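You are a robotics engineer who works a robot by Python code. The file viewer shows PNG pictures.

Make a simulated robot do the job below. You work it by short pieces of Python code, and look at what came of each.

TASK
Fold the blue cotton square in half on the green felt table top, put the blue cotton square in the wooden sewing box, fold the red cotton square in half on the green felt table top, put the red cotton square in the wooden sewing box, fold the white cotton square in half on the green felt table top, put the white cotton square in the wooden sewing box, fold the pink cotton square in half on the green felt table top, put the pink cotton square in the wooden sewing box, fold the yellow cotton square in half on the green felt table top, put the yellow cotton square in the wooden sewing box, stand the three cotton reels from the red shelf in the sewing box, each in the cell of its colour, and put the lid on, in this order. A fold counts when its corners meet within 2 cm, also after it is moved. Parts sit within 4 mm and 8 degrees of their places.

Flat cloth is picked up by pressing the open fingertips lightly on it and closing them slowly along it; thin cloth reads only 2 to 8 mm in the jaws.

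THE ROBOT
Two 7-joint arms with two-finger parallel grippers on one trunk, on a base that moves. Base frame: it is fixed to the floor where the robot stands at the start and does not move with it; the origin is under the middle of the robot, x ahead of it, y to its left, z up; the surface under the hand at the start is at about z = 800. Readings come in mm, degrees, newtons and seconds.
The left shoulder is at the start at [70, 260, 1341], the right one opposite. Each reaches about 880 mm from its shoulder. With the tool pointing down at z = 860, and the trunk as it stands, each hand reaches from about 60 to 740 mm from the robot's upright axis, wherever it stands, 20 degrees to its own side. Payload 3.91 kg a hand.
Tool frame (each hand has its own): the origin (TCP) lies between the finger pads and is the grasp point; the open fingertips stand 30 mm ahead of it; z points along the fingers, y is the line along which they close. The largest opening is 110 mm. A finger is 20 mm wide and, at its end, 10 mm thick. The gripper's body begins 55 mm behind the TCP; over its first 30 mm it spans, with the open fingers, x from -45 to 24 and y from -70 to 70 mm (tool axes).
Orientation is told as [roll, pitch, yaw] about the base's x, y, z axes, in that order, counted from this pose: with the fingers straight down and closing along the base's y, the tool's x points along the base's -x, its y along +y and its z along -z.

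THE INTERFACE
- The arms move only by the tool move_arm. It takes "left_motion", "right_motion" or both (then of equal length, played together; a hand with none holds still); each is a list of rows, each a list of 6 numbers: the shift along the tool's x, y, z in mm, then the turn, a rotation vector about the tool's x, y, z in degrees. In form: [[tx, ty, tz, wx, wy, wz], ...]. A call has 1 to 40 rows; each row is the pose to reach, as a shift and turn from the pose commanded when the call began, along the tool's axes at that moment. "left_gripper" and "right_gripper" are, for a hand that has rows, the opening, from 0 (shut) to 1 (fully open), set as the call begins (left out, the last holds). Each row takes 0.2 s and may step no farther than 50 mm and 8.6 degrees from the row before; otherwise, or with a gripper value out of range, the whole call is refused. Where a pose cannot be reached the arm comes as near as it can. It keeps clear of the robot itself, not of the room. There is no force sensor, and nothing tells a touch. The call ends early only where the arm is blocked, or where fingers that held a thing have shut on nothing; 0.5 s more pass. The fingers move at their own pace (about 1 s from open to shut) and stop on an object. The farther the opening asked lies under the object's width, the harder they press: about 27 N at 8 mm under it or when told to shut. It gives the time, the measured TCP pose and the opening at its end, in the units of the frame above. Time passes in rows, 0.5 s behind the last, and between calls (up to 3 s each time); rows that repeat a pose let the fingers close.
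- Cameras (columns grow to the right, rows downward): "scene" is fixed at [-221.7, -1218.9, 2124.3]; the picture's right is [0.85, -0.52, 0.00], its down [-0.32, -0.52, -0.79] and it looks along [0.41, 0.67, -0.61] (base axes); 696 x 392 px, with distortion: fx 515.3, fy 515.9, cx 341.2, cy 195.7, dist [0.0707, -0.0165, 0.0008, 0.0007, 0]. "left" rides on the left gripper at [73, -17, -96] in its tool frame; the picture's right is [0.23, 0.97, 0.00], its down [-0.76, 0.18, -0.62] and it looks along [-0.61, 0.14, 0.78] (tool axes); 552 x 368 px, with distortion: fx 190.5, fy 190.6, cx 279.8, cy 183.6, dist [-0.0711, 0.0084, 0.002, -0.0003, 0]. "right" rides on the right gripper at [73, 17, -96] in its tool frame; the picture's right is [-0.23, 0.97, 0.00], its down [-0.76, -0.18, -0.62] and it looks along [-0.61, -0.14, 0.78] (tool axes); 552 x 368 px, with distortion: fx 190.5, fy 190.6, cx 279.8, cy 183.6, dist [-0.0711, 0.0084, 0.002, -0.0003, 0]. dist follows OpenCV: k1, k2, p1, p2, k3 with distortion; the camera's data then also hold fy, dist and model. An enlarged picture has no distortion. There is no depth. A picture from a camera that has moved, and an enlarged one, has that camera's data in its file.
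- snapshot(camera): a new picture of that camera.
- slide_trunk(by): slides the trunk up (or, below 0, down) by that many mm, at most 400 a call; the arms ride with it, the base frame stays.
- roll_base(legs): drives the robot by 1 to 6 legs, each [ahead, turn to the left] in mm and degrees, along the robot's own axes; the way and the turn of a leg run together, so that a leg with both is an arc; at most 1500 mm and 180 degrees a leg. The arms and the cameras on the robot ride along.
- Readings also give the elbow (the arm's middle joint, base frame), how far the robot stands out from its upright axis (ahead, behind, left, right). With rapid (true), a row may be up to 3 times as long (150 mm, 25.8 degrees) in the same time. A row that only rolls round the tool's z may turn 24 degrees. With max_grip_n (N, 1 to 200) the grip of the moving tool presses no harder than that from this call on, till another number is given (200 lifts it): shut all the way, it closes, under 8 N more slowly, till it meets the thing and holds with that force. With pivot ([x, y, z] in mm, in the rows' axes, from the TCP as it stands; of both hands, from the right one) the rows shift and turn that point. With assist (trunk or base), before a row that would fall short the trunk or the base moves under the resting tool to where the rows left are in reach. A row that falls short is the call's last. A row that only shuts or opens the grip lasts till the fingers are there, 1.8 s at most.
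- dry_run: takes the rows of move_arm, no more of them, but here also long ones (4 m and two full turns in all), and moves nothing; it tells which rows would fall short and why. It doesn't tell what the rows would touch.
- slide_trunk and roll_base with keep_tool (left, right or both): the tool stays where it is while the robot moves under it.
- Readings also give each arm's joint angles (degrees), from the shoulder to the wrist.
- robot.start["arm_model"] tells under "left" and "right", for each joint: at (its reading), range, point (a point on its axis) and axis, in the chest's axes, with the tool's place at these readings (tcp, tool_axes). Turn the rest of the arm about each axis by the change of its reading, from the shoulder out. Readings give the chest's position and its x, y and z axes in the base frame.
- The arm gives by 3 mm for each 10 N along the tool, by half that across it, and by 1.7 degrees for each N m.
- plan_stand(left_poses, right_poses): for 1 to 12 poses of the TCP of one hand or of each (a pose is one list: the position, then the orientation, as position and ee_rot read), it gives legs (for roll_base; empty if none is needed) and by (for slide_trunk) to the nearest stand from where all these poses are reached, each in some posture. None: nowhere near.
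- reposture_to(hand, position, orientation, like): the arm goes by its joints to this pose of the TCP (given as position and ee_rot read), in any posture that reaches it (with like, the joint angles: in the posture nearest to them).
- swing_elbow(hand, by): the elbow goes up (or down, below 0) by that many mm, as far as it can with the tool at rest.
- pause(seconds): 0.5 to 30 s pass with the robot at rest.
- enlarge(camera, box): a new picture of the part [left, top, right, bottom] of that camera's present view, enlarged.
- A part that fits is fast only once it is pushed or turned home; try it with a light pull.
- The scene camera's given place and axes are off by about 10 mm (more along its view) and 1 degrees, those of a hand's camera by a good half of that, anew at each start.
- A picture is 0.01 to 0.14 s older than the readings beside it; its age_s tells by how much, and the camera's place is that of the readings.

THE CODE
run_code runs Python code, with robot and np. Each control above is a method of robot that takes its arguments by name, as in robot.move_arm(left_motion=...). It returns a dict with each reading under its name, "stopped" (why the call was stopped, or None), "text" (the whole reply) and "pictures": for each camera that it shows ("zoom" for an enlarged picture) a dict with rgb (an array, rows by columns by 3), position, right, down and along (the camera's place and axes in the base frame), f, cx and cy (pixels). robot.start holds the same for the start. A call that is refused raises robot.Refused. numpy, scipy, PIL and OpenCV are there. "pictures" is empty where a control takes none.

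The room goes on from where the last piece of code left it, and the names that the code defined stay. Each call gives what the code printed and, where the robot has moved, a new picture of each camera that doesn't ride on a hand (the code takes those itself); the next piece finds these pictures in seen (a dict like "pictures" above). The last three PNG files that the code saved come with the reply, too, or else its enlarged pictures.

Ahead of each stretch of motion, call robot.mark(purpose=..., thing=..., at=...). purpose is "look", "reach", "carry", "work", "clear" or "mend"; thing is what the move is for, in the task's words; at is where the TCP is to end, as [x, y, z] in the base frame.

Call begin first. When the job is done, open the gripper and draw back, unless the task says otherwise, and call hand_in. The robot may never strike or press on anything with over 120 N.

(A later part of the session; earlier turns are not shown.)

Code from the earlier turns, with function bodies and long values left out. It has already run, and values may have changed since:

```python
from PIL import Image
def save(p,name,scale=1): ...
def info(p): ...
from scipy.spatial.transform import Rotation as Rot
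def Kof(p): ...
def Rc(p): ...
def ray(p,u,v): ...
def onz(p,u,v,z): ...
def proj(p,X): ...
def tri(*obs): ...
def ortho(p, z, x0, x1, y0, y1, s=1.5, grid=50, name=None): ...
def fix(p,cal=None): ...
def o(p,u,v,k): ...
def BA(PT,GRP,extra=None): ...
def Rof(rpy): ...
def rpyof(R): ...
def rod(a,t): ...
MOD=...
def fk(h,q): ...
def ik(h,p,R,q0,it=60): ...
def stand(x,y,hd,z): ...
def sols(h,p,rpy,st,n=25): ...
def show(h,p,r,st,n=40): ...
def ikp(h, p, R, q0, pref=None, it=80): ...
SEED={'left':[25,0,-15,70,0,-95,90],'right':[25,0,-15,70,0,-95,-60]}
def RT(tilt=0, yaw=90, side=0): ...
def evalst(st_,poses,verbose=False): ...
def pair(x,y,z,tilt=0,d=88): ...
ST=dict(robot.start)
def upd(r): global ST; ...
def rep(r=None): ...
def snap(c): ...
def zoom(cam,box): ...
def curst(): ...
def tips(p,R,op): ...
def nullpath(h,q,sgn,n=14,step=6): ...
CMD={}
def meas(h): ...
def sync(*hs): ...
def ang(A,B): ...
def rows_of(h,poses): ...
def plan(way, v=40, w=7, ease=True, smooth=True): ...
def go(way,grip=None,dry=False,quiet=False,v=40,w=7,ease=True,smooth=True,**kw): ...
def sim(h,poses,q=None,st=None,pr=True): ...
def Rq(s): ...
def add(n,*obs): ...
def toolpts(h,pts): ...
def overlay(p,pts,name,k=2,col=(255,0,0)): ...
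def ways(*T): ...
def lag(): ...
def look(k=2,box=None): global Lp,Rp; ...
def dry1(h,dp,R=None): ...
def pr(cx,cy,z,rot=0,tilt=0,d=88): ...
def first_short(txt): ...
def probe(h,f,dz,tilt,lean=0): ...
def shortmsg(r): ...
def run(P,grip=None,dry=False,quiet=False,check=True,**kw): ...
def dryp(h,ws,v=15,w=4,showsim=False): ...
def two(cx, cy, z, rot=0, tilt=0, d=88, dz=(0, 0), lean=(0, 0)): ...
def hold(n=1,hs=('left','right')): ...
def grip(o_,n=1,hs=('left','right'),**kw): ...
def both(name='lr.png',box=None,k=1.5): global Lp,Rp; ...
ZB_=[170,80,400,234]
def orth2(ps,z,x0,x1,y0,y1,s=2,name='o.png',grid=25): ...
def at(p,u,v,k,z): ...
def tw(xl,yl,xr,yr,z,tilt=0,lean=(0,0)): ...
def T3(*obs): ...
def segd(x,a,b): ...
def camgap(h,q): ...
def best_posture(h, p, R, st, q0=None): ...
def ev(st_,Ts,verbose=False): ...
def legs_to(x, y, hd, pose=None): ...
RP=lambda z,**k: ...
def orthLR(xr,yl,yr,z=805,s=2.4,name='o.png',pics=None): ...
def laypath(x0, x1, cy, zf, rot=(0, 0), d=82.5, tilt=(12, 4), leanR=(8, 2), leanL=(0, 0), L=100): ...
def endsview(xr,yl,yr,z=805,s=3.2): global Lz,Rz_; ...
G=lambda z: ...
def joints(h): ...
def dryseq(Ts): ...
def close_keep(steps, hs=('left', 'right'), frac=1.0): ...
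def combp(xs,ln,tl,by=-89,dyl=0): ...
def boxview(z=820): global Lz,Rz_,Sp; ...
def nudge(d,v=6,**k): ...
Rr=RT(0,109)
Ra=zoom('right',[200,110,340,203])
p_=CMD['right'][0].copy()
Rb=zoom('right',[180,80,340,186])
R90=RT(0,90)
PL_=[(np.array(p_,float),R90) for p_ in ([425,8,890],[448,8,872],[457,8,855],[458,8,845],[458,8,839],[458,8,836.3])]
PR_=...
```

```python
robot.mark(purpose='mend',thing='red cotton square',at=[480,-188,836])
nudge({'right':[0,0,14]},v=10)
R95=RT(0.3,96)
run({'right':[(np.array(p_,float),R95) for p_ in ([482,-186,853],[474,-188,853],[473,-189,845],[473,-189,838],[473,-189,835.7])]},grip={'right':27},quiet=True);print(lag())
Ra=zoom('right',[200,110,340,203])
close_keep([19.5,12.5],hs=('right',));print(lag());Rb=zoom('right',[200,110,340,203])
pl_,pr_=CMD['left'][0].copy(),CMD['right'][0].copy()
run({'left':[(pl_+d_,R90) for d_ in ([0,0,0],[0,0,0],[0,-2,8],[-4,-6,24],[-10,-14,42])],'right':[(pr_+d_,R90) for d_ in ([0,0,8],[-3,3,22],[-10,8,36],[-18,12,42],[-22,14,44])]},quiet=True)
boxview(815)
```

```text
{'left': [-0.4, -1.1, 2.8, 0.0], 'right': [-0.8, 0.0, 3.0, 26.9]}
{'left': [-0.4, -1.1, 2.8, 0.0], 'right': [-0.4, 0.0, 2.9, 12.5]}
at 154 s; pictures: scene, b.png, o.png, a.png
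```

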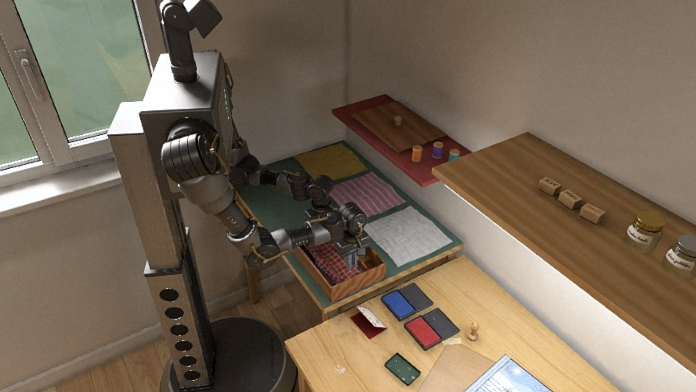

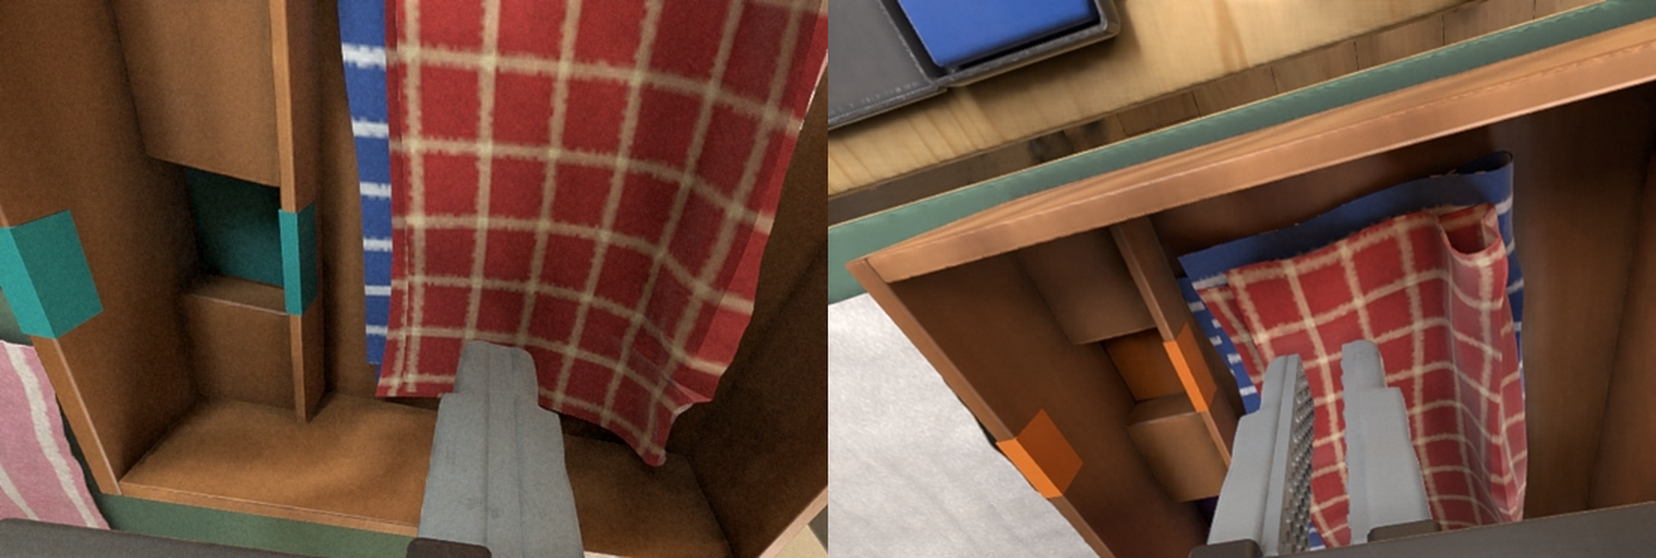

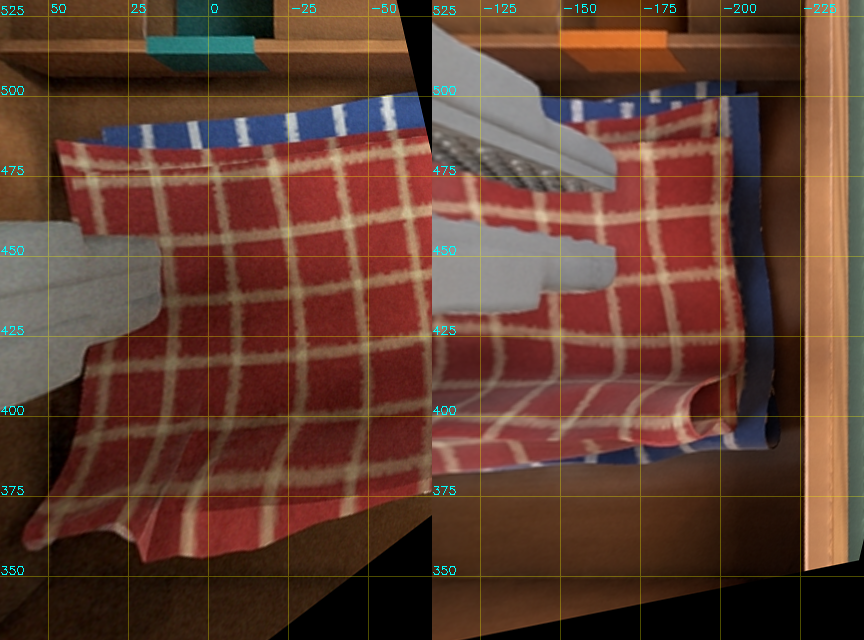

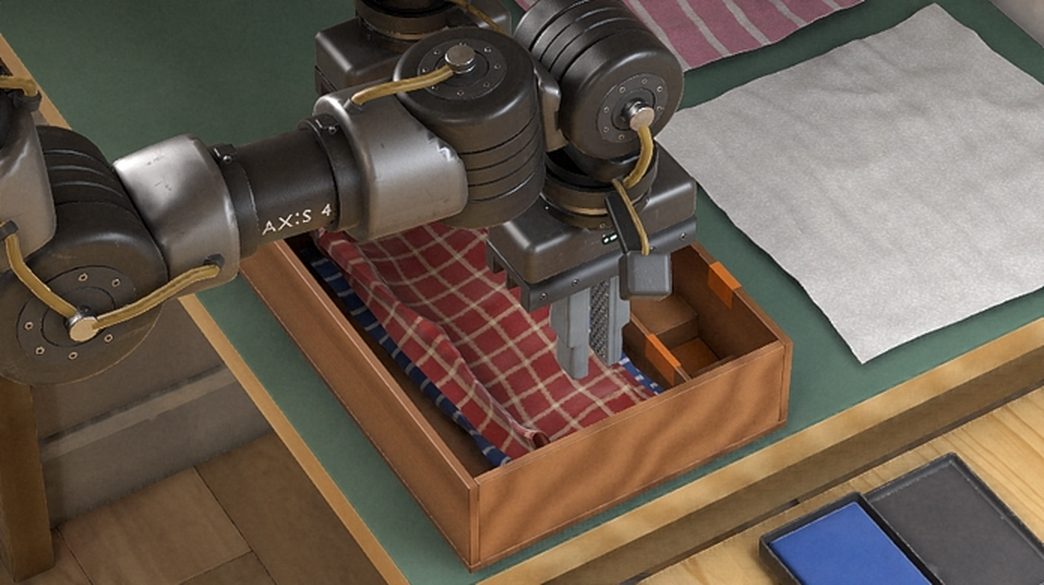

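```python
def back_to_now(T,x,y,hd):
    # poses that will be T once the base stands at x,y,hd
    c,Rs=curst();c2,R2=stand(x,y,hd,c[2]);Rs=Rot.from_euler('z',np.degrees(np.arctan2(Rs[1,0],Rs[0,0])),degrees=True).as_matrix()
    return {h:(c+Rs@R2.T@(T[h][0]-c2),Rs@R2.T@T[h][1]) for h in T}
WH=[two(744,-99,828,0.6,0,88),two(740,-99,885,0,18,88),two(745,-99,955,0,40,88),two(660,-99,890,0,18,88),two(605,-99,835,0,0,88),two(605,-99,862,0,0,88)]
for z in (1320,1340,1360): print(z,ev((190,85,-18.4,z),WH))
ev((190,85,-18.4,1340),WH,True)
T=back_to_now(two(640,-99,945,0,10,88),190,85,-18.4);print(T['left'][0],T['right'][0])
Tm={h:(CMD[h][0]+[0,0,32],CMD[h][1]) for h in T};dryseq([Tm,T])
```

```text
1320 [-1, 3, 11, 2, 12, 20, 8, 10, 6, 7, 2, 3]
1340 [0, 2, 9, 6, 15, 26, 12, 7, 7, 9, 5, 6]
1360 [1, 1, 9, 10, 18, 30, 14, 5, 5, 7, 7, 8]
left [743. -11. 828.] [ 32.  -8.  -9.  59. -52. -93. 172.] 0 elb [ 531.  184. 1038.] j5 [ 732.   66. 1014.] j6 [ 743.  -11. 1018.]
right [ 745. -187.  828.] [ 53.  -6. -31.  25. -56. -64. -32.] 2 elb [ 490. -234. 1136.] j5 [ 708. -246. 1052.] j6 [ 745. -187. 1018.]
left [731. -11. 884.] [ 26.   1. -46.  87.  29. -97. 124.] 9 elb [ 509.  240. 1008.] j5 [ 614.   32. 1036.] j6 [ 672.  -11. 1064.]
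right [ 731. -187.  884.] [ 33.  -2. -16.  72. -61. -81. -31.] 6 elb [ 399. -238. 1039.] j5 [ 631. -253. 1064.] j6 [ 672. -187. 1064.]
left [726. -11. 948.] [  42.   15.  -80.  101.   26. -100.  157.] 15 elb [ 603.  293. 1068.] j5 [ 590.   59. 1064.] j6 [ 604.  -11. 1094.]
right [ 726. -187.  948.] [ 37.  18. -45.  96. -50. -64.  -8.] 26 elb [ 367. -351. 1059.] j5 [ 575. -256. 1113.] j6 [ 604. -187. 1093.]
left [651. -11. 889.] [  20.    5.  -50.  100.    9. -103.  149.] 12 elb [484. 270. 992.] j5 [ 561.   54. 1040.] j6 [ 592.  -11. 1069.]
right [ 651. -187.  889.] [  19.   -1.  -36.   94.   60.  -96. -131.] 7 elb [ 323. -210.  992.] j5 [ 539. -137. 1043.] j6 [ 592. -187. 1069.]
left [605. -11. 835.] [  20.   -1.  -55.   88.   57. -108.  106.] 7 elb [465. 233. 990.] j5 [ 534.    9. 1001.] j6 [ 605.  -11. 1025.]
right [ 605. -187.  835.] [  19.    1.  -36.   86.   45. -106. -119.] 9 elb [ 315. -217.  989.] j5 [ 540. -151. 1004.] j6 [ 605. -187. 1025.]
left [605. -11. 862.] [  14.   -3.  -40.   96.   20. -110.  130.] 5 elb [433. 234. 980.] j5 [ 549.   36. 1026.] j6 [ 605.  -11. 1052.]
right [ 605. -187.  862.] [  16.   -2.  -25.   93.   16. -109.  -99.] 6 elb [ 304. -202.  984.] j5 [ 533. -175. 1027.] j6 [ 605. -187. 1052.]
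[486.4 -20.  944.5] [ 467.8 -195.1  944.5]
DRY every row is in reach
left ymax elb,j5,j6 [263.  69.   7.] elb zmin 1053.0 j5 range 0.0 3.0 end q [  15.   -1.  -39.   96.    0. -103.  147.]
right ymax elb,j5,j6 [-152. -172. -174.] elb zmin 1065.0 j5 range -4.0 -1.0 end q [ 14.  -5. -17.  94.  -1. -98. -90.]
at 154 s; pictures: scene
```

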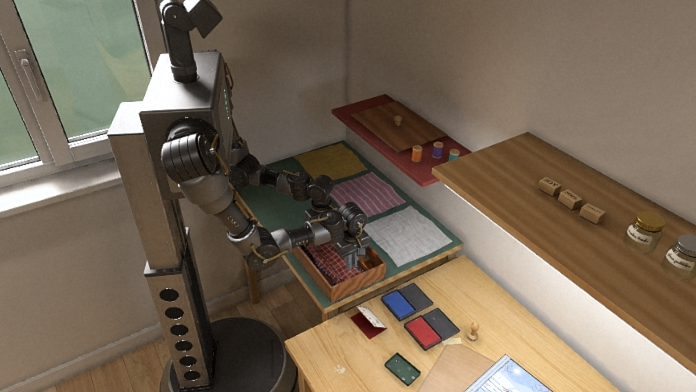

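```python
def shelfgap(P,Rtool=None):
    # least gap between arm joints/links and the shelf slab, with rough radii
    lo=np.array([675,-240,1142]);hi=np.array([930,319,1160]);g=1e9
    for a,b,r in ((P[2],P[3],60),(P[3],P[4],50),(P[4],P[5],50),(P[5],P[6],48)):
        for s in np.linspace(0,1,6):
            x=a+(b-a)*s;g=min(g,np.linalg.norm(np.maximum(np.maximum(lo-x,x-hi),0))-r)
    return g
def simstand(st_,T0,Ts,q0=None):
    st=stand(*st_);out={}
    for h in ('left','right'):
        c,Rs=st;q,_=ikp(h,Rs.T@(T0[h][0]-c),Rs.T@T0[h][1],SEED[h])
        old=CMD[h];CMD[h]=T0[h];P=plan({h:[t[h] for t in Ts]},v=20,w=4,ease=False,smooth=False)[h];CMD[h]=old
        o_=sim(h,P,q=q,st=st,pr=False);A=np.array([x[1] for x in o_]);Q=np.array([x[0] for x in o_])
        out[h]=dict(ok=all(x[2] for x in o_),j2=int(Q[:,1].min()),j5=(int(Q[:,4].min()),int(Q[:,4].max())),j6=int(Q[:,5].min()),j7=int(np.abs(Q[:,6]).max()),cam=int(min(camgap(h,q)[0] for q in Q)),shelf=int(min(shelfgap(a) for a in A)),ymax=[int(v) for v in A[:,3:6,1].max(0)],ez=int(A[:,3,2].min()))
    return out
for h in MOD: MOD[h]['rng'][1,0]=-10.5
for st_ in [(190,85,-18.4,1340),(230,100,-20,1340),(260,110,-22,1340),(260,110,-22,1370),(260,110,-18,1370),(290,115,-22,1380)]:
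    print(st_,ev(st_,WH))
    for h,v in simstand(st_,two(640,-99,880,0,8,88),WH).items(): print('   ',h,v)
```

```text
(190, 85, -18.4, 1340) [2, 5, 12, 9, 15, 29, 12, 10, 8, 10, 5, 6]
    left {'ok': True, 'j2': -8, 'j5': (-47, 8), 'j6': -109, 'j7': 170, 'cam': 158, 'shelf': 20, 'ymax': [295, 64, -10], 'ez': 976}
    right {'ok': True, 'j2': -8, 'j5': (-38, 5), 'j6': -108, 'j7': 94, 'cam': 106, 'shelf': 20, 'ymax': [-164, -181, -186], 'ez': 983}
(230, 100, -20, 1340) [2, 6, 15, 5, 9, 26, 9, 15, 8, 9, 5, 5]
    left {'ok': True, 'j2': -8, 'j5': (7, 20), 'j6': -110, 'j7': 170, 'cam': 156, 'shelf': 20, 'ymax': [295, 63, -10], 'ez': 973}
    right {'ok': True, 'j2': -8, 'j5': (-24, 6), 'j6': -110, 'j7': 97, 'cam': 106, 'shelf': 20, 'ymax': [-142, -177, -186], 'ez': 974}
(260, 110, -22, 1340) [4, 4, 13, 4, 3, 21, 7, 16, 8, 9, 4, 4]
    left {'ok': True, 'j2': -7, 'j5': (9, 39), 'j6': -113, 'j7': 170, 'cam': 154, 'shelf': -26, 'ymax': [293, 62, -10], 'ez': 976}
    right {'ok': True, 'j2': -8, 'j5': (-5, 6), 'j6': -111, 'j7': 98, 'cam': 114, 'shelf': 20, 'ymax': [-131, -175, -186], 'ez': 967}
(260, 110, -22, 1370) [3, 8, 16, 9, 7, 33, 12, 11, 9, 13, 9, 9]
    left {'ok': True, 'j2': -7, 'j5': (7, 36), 'j6': -107, 'j7': 170, 'cam': 159, 'shelf': -33, 'ymax': [297, 63, -10], 'ez': 1001}
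    right {'ok': True, 'j2': -8, 'j5': (-6, 4), 'j6': -105, 'j7': 97, 'cam': 119, 'shelf': 20, 'ymax': [-134, -176, -186], 'ez': 996}
(260, 110, -18, 1370) [1, 9, 12, 9, 10, 32, 13, 15, 6, 13, 8, 9]
    left {'ok': False, 'j2': -8, 'j5': (-59, 26), 'j6': -105, 'j7': 170, 'cam': 161, 'shelf': -8, 'ymax': [297, 71, -4], 'ez': 1003}
    right {'ok': True, 'j2': -8, 'j5': (-1, 5), 'j6': -106, 'j7': 102, 'cam': 121, 'shelf': 20, 'ymax': [-119, -170, -186], 'ez': 993}
(290, 115, -22, 1380) [3, 8, 16, 9, 5, 33, 11, 13, 9, 14, 10, 10]
    left {'ok': True, 'j2': -7, 'j5': (8, 48), 'j6': -108, 'j7': 170, 'cam': 158, 'shelf': -60, 'ymax': [296, 63, -10], 'ez': 1011}
    right {'ok': True, 'j2': -8, 'j5': (-8, 4), 'j6': -104, 'j7': 103, 'cam': 121, 'shelf': 20, 'ymax': [-110, -169, -186], 'ez': 1002}
at 154 s; pictures: none, as the robot has not moved
```

```python
robot.mark(purpose='reach',thing='white cotton square',at=[743,-11,828])
T=back_to_now(two(650,-99,950,-4,12,88),230,100,-20);print(T['left'][0],T['right'][0])
Tm={h:(CMD[h][0]+[0,0,32],CMD[h][1]) for h in T}
go(ways(Tm,T),grip={'left':44,'right':44},v=30)
lg=legs_to(230,100,-20);print(lg)
upd(robot.roll_base(legs=lg));rep();print(ST['stopped'],ST['text'][-150:]);sync()
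both('b.png');orth2([Lp,Rp],805,580,900,-250,50,2.4)
```

```text
[464.3 -20.7 949.3] [ 438.4 -194.8  949.3]
t 155.8 stopped None base [53.2, 125.3, -24.6] chest [54.1, 122.6, 1423.9]
  left [463.7, -20.6, 949.5] [-11.9, 0.0, 81.5] open 44.1 q [  14.    1.  -44.  100.    0. -104.  149.] elb [322.0, 269.0, 1062.0]
  right [438.4, -194.8, 950.1] [-11.8, 0.0, 81.5] open 43.7 q [  9.  -2. -19. 101.   3. -99. -90.] elb [101.0, -159.0, 1056.0]
[[0, 28.31257423929972], [179.88206459277635, -23.71257423929972]]
t 159.4 stopped None base [225.5, 101.8, -19.7] chest [224.8, 100.8, 1423.9]
  left [646.0, -6.8, 949.8] [-11.9, 0.0, 86.5] open 44.1 q [  14.    1.  -44.  100.    0. -104.  149.] elb [480.0, 269.0, 1062.0]
  right [635.3, -182.0, 950.0] [-12.0, 0.1, 86.5] open 43.7 q [  9.  -2. -19. 101.   3. -99. -89.] elb [296.0, -177.0, 1055.0]
None 280.0, 330.0, 320.0]
chest position: [224.8, 100.8, 1423.9]
chest axes: [[0.9429, -0.3332, 0.0009], [0.3332, 0.9429, -0.0003], [-0.0008, 0.0006, 1.0]]
at 159 s; pictures: scene, b.png, o.png
```

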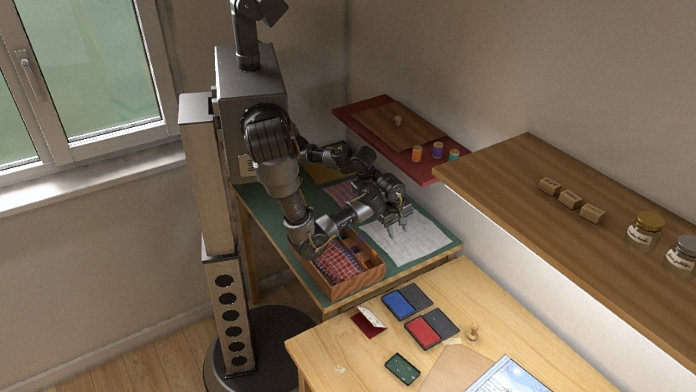

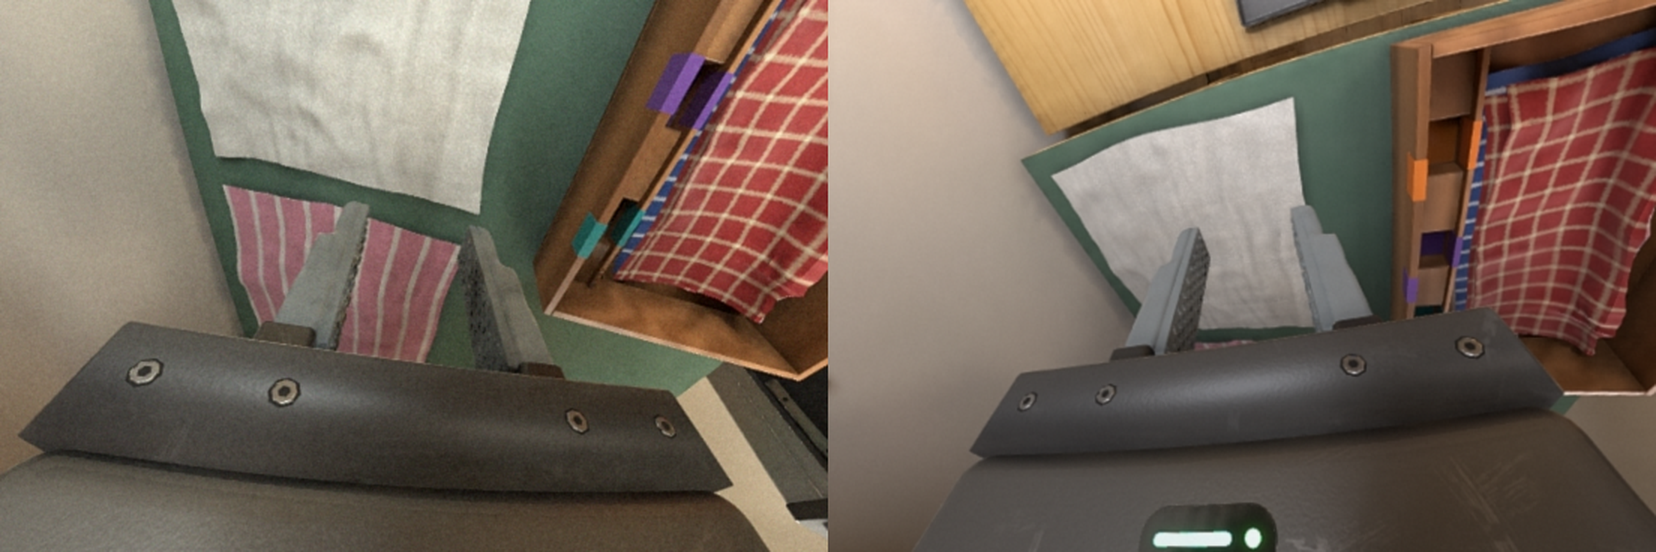

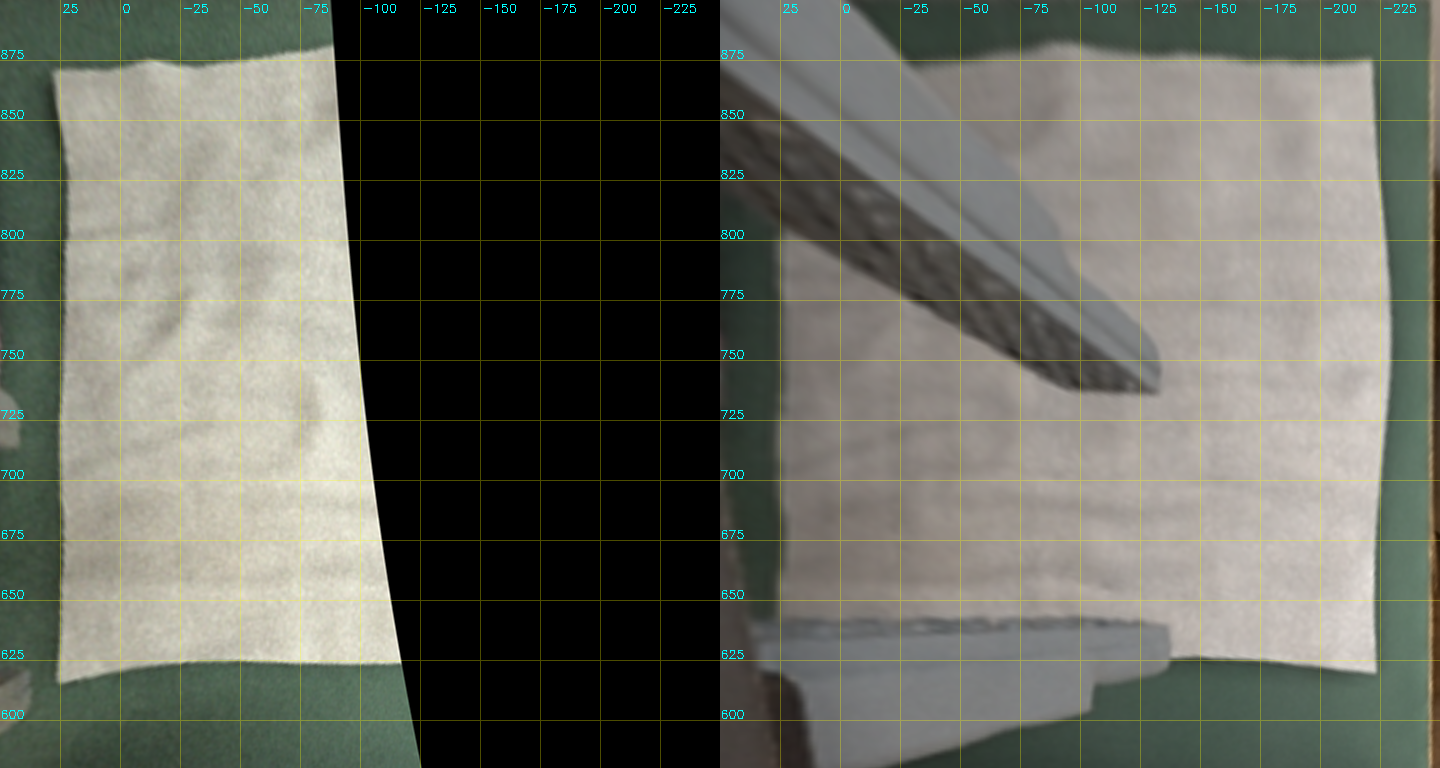

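```python
upd(robot.slide_trunk(by=-80));sync();rep()
D=94.5;CY=-101.5
def dryseq(Ts):
    W=ways(*Ts);r=robot.dry_run(**{h+'_motion':rows_of(h,W[h]) for h in W});print('DRY',r['text'][:600])
    for h in W:
        P=plan({h:W[h]},v=20,w=4,ease=False,smooth=False)[h];o_=sim(h,P,pr=False);A=np.array([x[1] for x in o_]);Q=np.array([x[0] for x in o_])
        print(h,'ymax elb,j5,j6',A[:,3:6,1].max(0).round(0),'elb zmin',A[:,3,2].min().round(0),'shelf gap',int(min(shelfgap(a) for a in A)),'j5',Q[:,4].min().round(0),Q[:,4].max().round(0),'end q',Q[-1].round(0))
    return 'every row' in r['text']
WP=lambda z,x=744.5: two(x,CY,z,0.8,0,D)
upW=[two(738,CY,880,0,16,D-.5),two(730,CY,958,0,35,D-.5)]
dnW=laypath(730,600,CY,801,d=D-.5,tilt=(35,0),leanR=(0,0),L=103)
dnW[-1]=two(600,CY,834.5,0,0,D-.5)
if dryseq([two(715,CY,856,0,2,D),WP(842),WP(828)]+upW+dnW[1:]+[two(600,CY,862,0,0,D)]):
    go(ways(two(715,CY,856,0,2,D),WP(840)),v=25)
    pa=(snap('left'),snap('right'));both('b.png');orthLR((595,895),(-70,50),(-250,-130),pics=[pa],s=2.8)
```

```text
t 161.0 stopped None base [225.5, 101.8, -19.7] chest [225.5, 100.0, 1344.2]
  left [646.9, -7.4, 869.9] [-11.9, 0.1, 86.5] open 44.1 q [  14.    1.  -44.  100.    0. -104.  150.] elb [479.0, 269.0, 982.0]
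  right [636.0, -182.7, 869.9] [-12.0, 0.1, 86.5] open 43.7 q [  9.  -2. -19. 101.   3. -99. -90.] elb [296.0, -177.0, 976.0]
DRY every row is in reach
left ymax elb,j5,j6 [296.  65.  -6.] elb zmin 977.0 shelf gap 15 j5 0.0 18.0 end q [  11.   -2.  -45.  100.   18. -110.  137.]
right ymax elb,j5,j6 [-154. -179. -184.] elb zmin 976.0 shelf gap 15 j5 -11.0 3.0 end q [   9.   -5.  -10.  100.  -11. -110.  -88.]
t 162.8 stopped None base [225.5, 101.8, -19.7] chest [225.9, 99.9, 1344.3]
  left [742.7, -7.3, 839.3] [0.1, -0.2, 90.8] open 44.1 q [ 22.  -9. -21.  75.   1. -99. 132.] elb [513.0, 201.0, 1011.0]
  right [746.0, -196.1, 839.6] [0.1, 0.0, 91.0] open 43.7 q [ 32.  -9. -14.  60.  -0. -93. -94.] elb [436.0, -180.0, 1043.0]
at 163 s; pictures: scene, b.png, o.png
```

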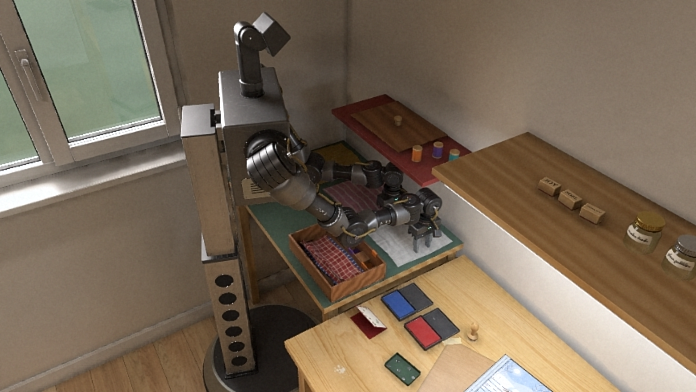

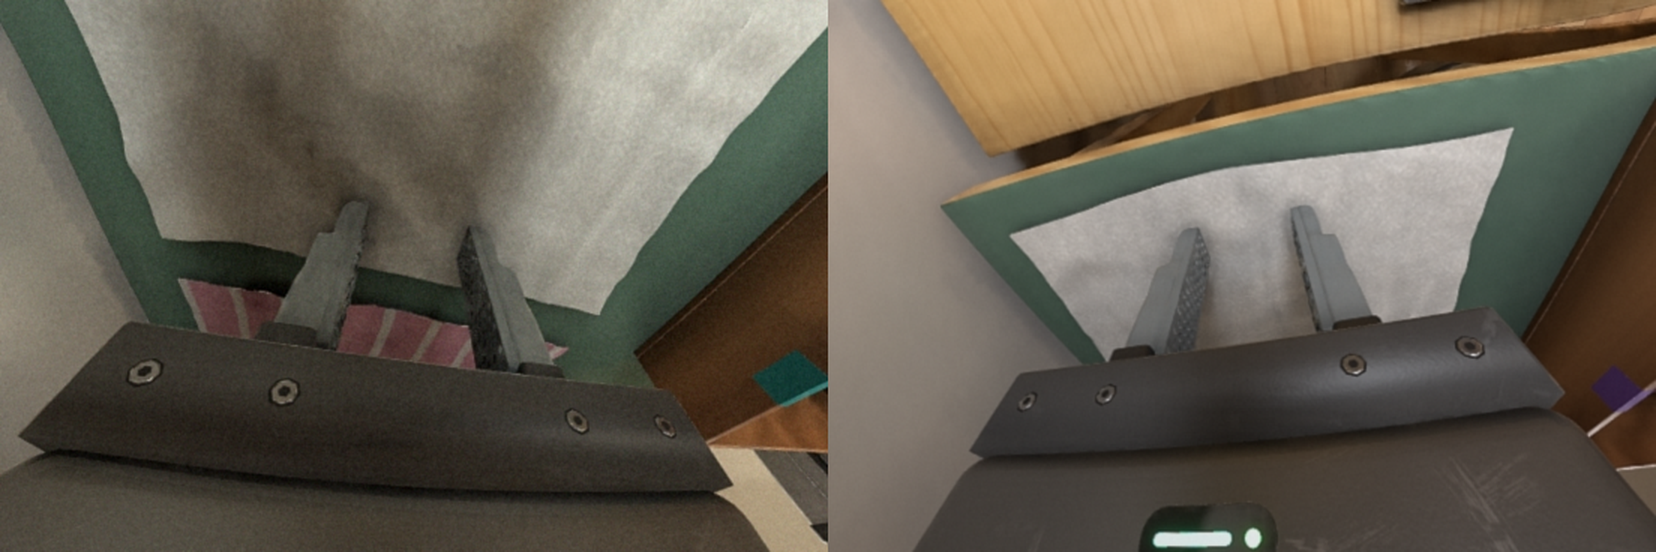

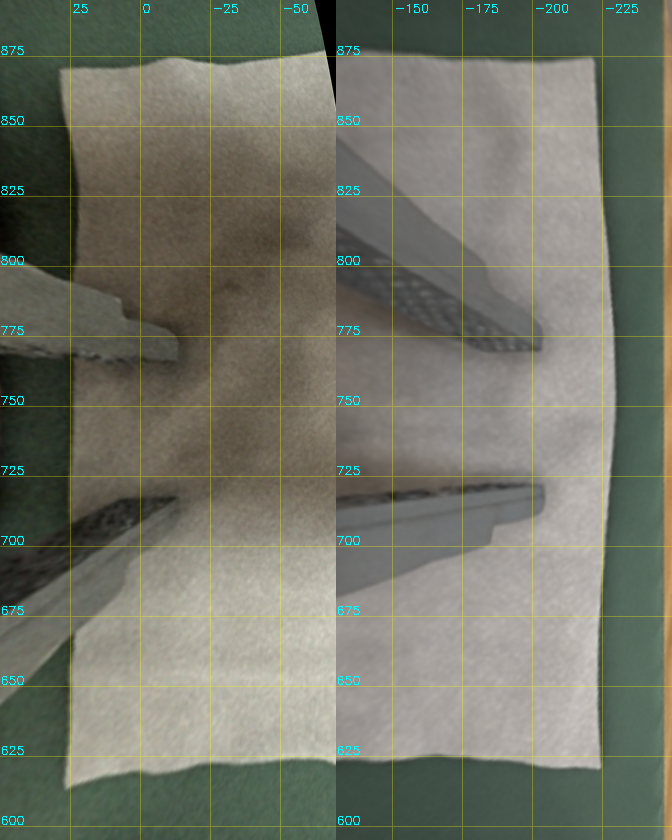

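```python
robot.mark(purpose='work',thing='white cotton square',at=[745,-7,828])
run(ways(WP(834,746),WP(830,746),WP(827.7,746)),quiet=True);print(lag())
grip(34);grip(24);print(lag());pb=(snap('left'),snap('right'));both('b.png',ZB_)
orthLR((595,895),(-70,50),(-250,-130),pics=[pa,pb],s=2.8)
```

```text
{'left': [-0.1, 0.4, 3.7, 44.1], 'right': [0.2, 0.2, 3.2, 43.7]}
!! t: 166.1
left_position: [743.8, -7.1, 831.5]
left_ee_rot: [0.0, -0.1, 90.8]
left_opening: 23.0
left_joint angles: [22.3, -8.8, -21.3, 73.8, 1.4, -97.7, 131.8]
left_elbow: [513.0, 201.0, 1011.0]
right_position: [747.6, -195.7, 831.0]
right_ee_rot: [0.1, 0.1, 90.9]
right_opening: 22.2
right_joint angles: [32.3, -9.0, -14.0, 57.9, -0.3, -91.4, -93.5]
right_elbow: [439.0, -181.0, 1045.0]
left joints allow a turn about the tool's z of: [360.0, -80.0]
right joints allow a turn about the tool's z of: [90.0, -220.0]
trunk travel left (down, up): [-854.0, 86.0]
robot x, y, heading: [225.5, 101.8, -19.7]
stands out: [650.0, 280.0, 320.0, 320.0]
chest position: [225.1, 100.3, 1344.1]
chest axes: [[0.9429, -0.333, 0.0006], [0.333, 0.9429, 0.0], [-0.0005, 0.0002, 1.0]]
stopped in row 1 (left hand): the held thing left the tool; the commanded pose is now the measured one
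Traceback (most recent call last):
  File "code90", line 4, in <module>
    grip(34);grip(24);print(lag());pb=(snap('left'),snap('right'));both('b.png',ZB_)
             ~~~~^^^^
  File "code30", line 4, in grip
    return run(hold(n,hs),grip={h:o_ for h in hs},quiet=True,check=False,**kw)
  File "code25", line 14, in run
    print('!!',r['text']);sync(*P);raise RuntimeError('move ended early')
                                   ^^^^^^^^^^^^^^^^^^^^^^^^^^^^^^^^^^^^^^
RuntimeError: move ended early
at 166 s; pictures: scene
```

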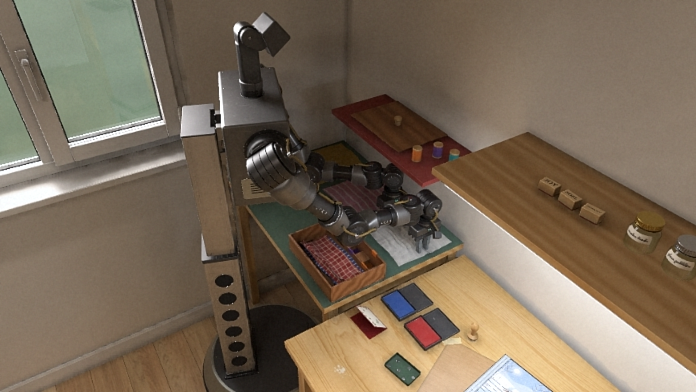

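```python
pb=(snap('left'),snap('right'));both('b.png',ZB_)
orthLR((595,895),(-70,50),(-250,-130),pics=[pa,pb],s=2.8)
```

```text
at 166 s; pictures: b.png, o.png
```

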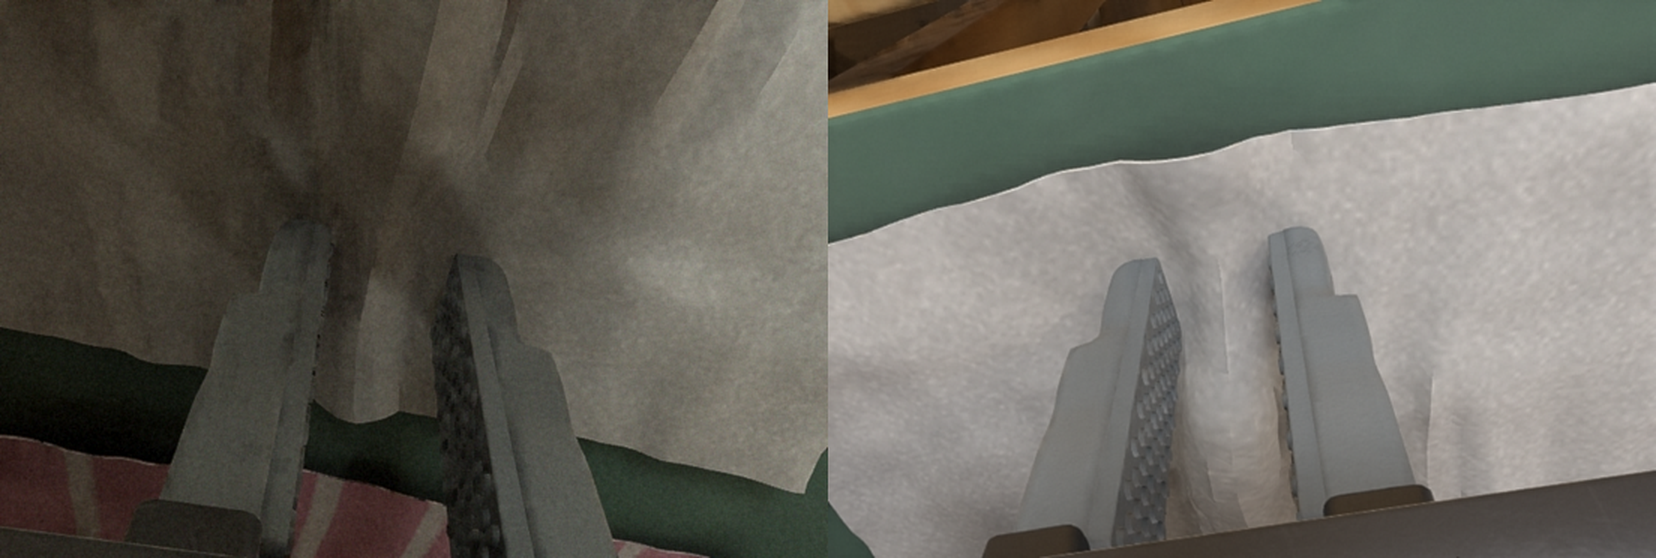

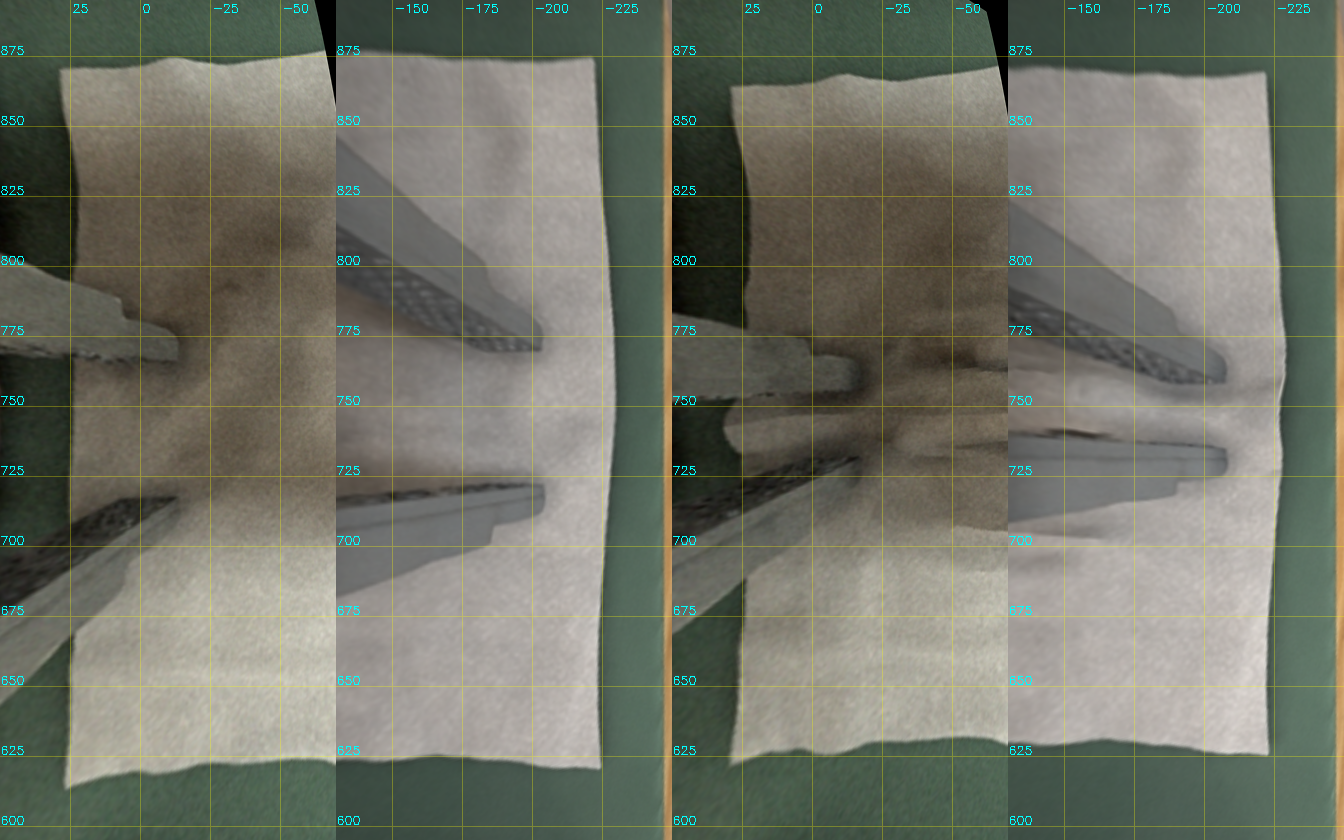

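```python
def grip(o_,n=1,hs=('left','right'),**kw):
    keep={h:CMD[h] for h in hs}
    try: return run(hold(n,hs),grip={h:o_ for h in hs},quiet=True,check=False,**kw)
    except RuntimeError:
        if 'held thing left' in ST['text'] and o_>0:
            print('restoring press');run({h:[keep[h]] for h in hs},quiet=True,check=False)
        else: raise
nudge({'left':[0,0,-3.3],'right':[0,0,-3.3]});print(lag())
grip(13);grip(0,2);print(lag());pc=(snap('left'),snap('right'));both('b.png',ZB_)
orthLR((595,895),(-70,50),(-250,-130),pics=[pb,pc],s=2.8)
```

```text
{'left': [0.0, 0.0, 3.2, 23.0], 'right': [-0.1, 0.0, 3.2, 22.2]}
{'left': [0.0, -0.4, 3.2, 5.5], 'right': [-0.7, 0.2, 3.2, 3.5]}
at 173 s; pictures: scene, b.png, o.png
```

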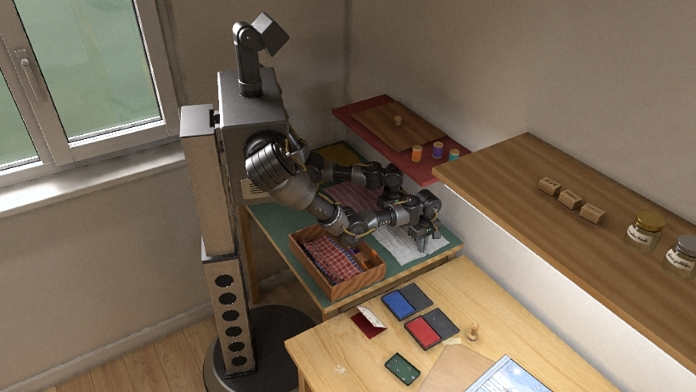

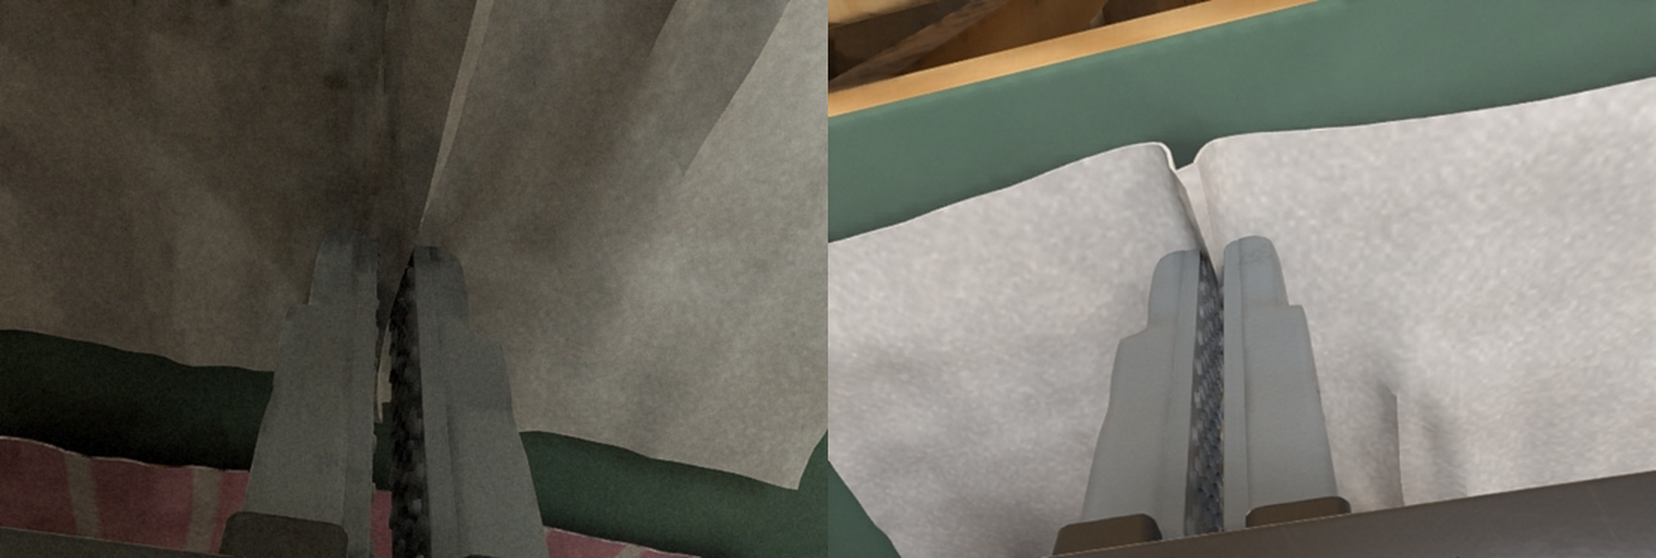

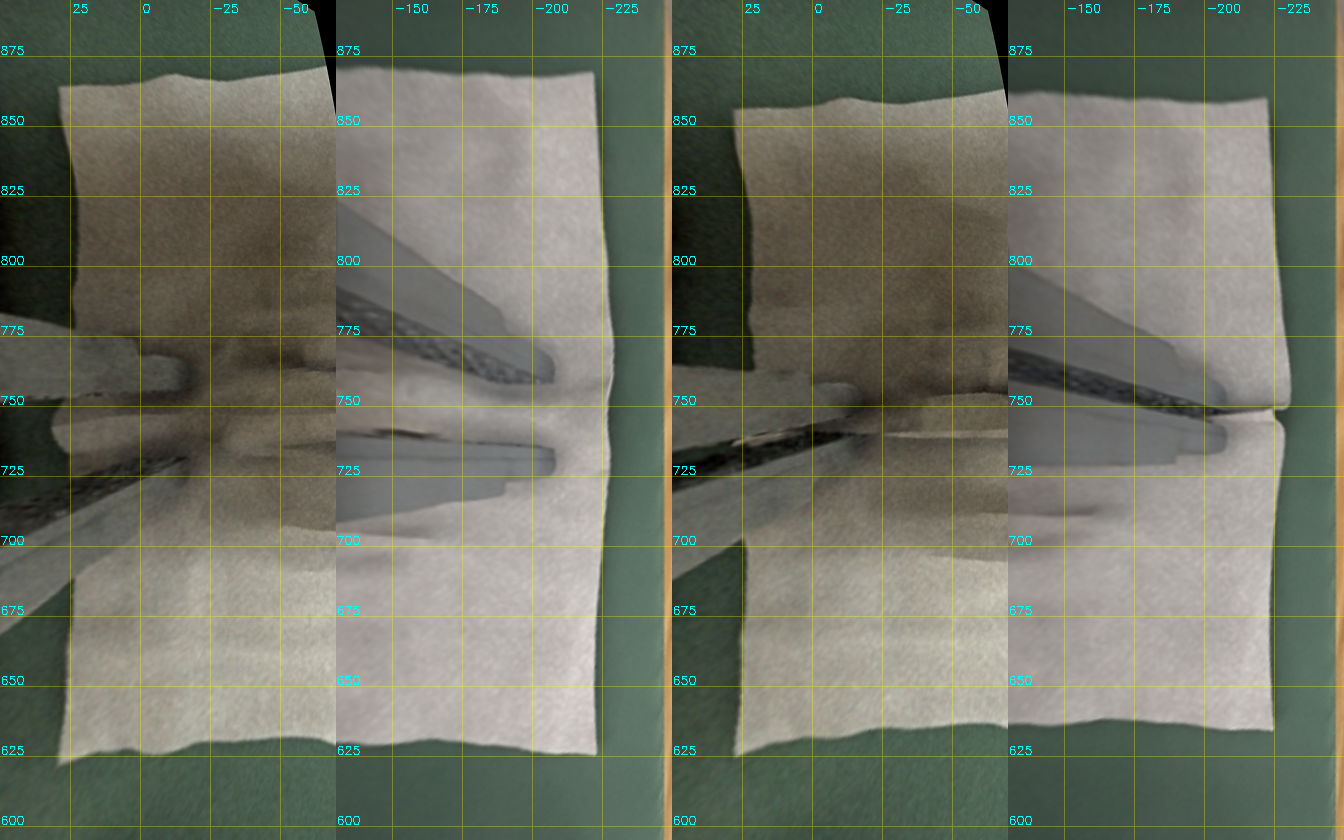

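```python
upW=[two(740,CY,880,0,16,D-.3),two(733,CY,962,0,37,D-.3)]
dnW=laypath(733,598,CY,801,d=D-.3,tilt=(37,0),leanR=(0,0),L=110);dnW[-1]=two(598,CY,834.5,0,0,D-.3)
assert dryseq(upW+dnW[1:])
go(ways(*upW),v=20,w=5);print(lag());both('b.png');s=zoom('scene',[340,170,470,270]);save(s,'a.png',1.5)
```

```text
DRY every row is in reach
left ymax elb,j5,j6 [297.  66.  -7.] elb zmin 976.0 shelf gap 15 j5 2.0 12.0 end q [   9.   -4.  -42.   95.   12. -105.  139.]
right ymax elb,j5,j6 [-152. -187. -195.] elb zmin 975.0 shelf gap 16 j5 -2.0 -0.0 end q [   8.   -3.  -14.   96.   -2. -105.  -93.]
t 174.8 stopped None base [225.5, 101.8, -19.7] chest [225.9, 99.7, 1343.7]
  left [715.5, -6.9, 955.3] [-37.2, 0.0, 89.9] open 2.0 q [  38.   13.  -74.  107.   10. -106.  170.] elb [622.0, 299.0, 1053.0]
  right [715.3, -195.9, 954.6] [-36.8, 0.2, 90.2] open 2.0 q [ 11.  -7. -11. 107.  -4. -83. -95.] elb [320.0, -153.0, 982.0]
{'left': [0.6, 0.4, -0.7, 2.0], 'right': [0.4, -0.2, -1.4, 2.0]}
at 175 s; pictures: scene, b.png, a.png
```

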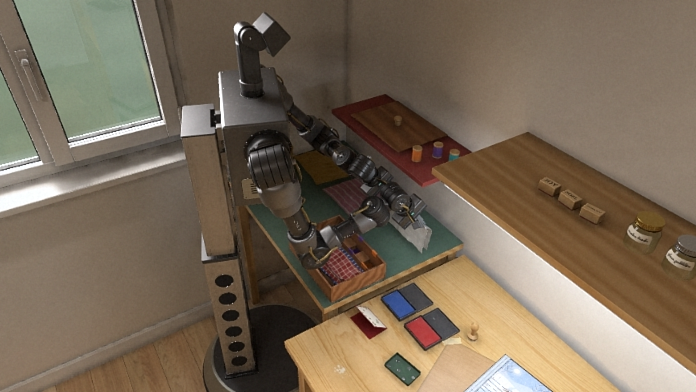

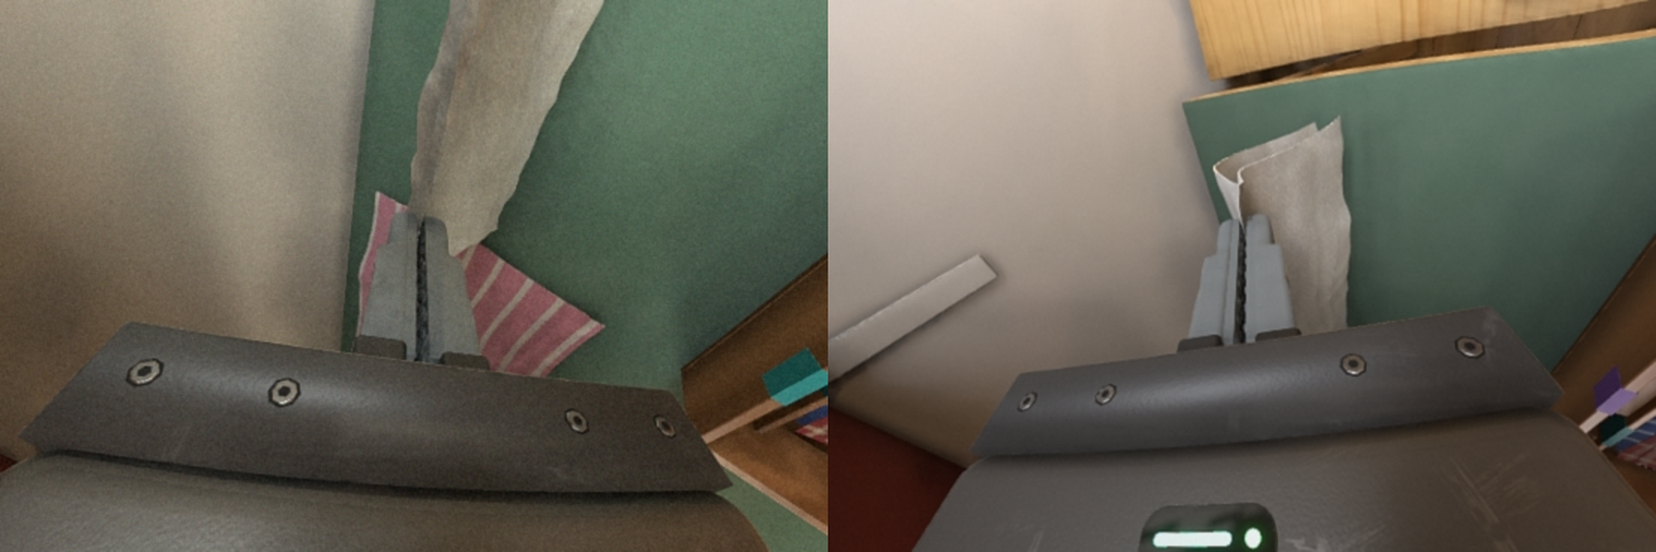

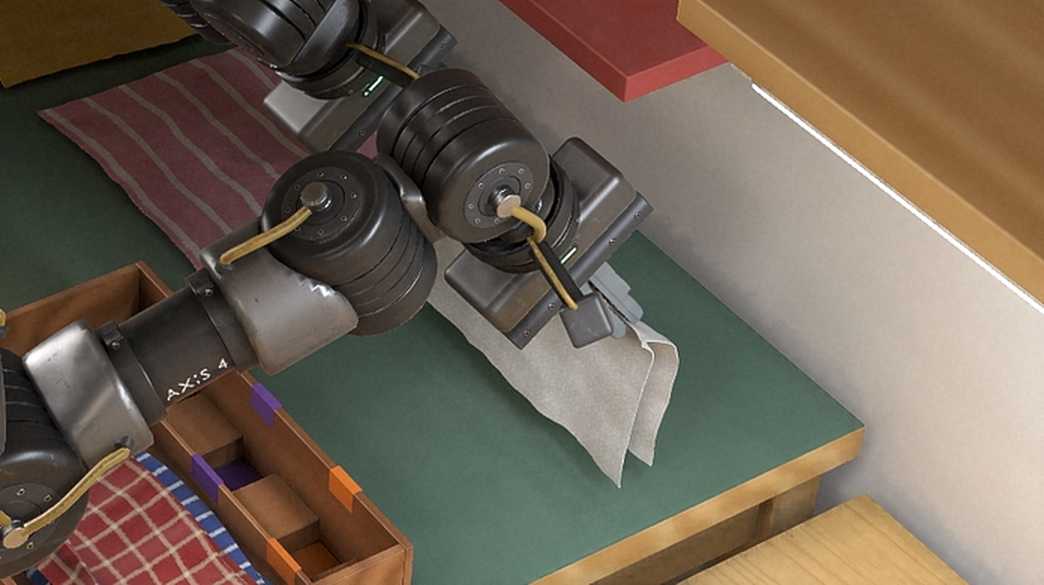

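```python
print(T3(o(s,619,488,1.5),o(Rp,1339-828,116,1.5)),T3(o(s,652,467,1.5),o(Rp,1315-828,122,1.5)))
go(ways(*dnW[1:]),v=16,w=5);print(lag())
endsview((560,760),(-80,45),(-250,-125));s=zoom('scene',[340,170,470,270]);save(s,'a.png',1.5)
```

```text
(array([ 729.4, -221.4,  814.4]), [2.9, 2.9]) (array([ 748.7, -221.7,  821.2]), [1.4, 1.4])
t 179.3 stopped None base [225.5, 101.8, -19.7] chest [225.8, 99.9, 1343.8]
  left [598.2, -7.7, 833.2] [-0.1, -0.1, 89.9] open 2.0 q [  10.   -3.  -45.   95.   19. -105.  136.] elb [446.0, 256.0, 976.0]
  right [598.3, -195.7, 833.6] [0.0, 0.0, 90.2] open 2.0 q [   8.   -3.  -13.   96.   -5. -105.  -91.] elb [292.0, -169.0, 974.0]
{'left': [0.2, -0.4, -1.3, 2.0], 'right': [0.3, 0.0, -0.9, 2.0]}
at 179 s; pictures: scene, b.png, o.png, a.png
```

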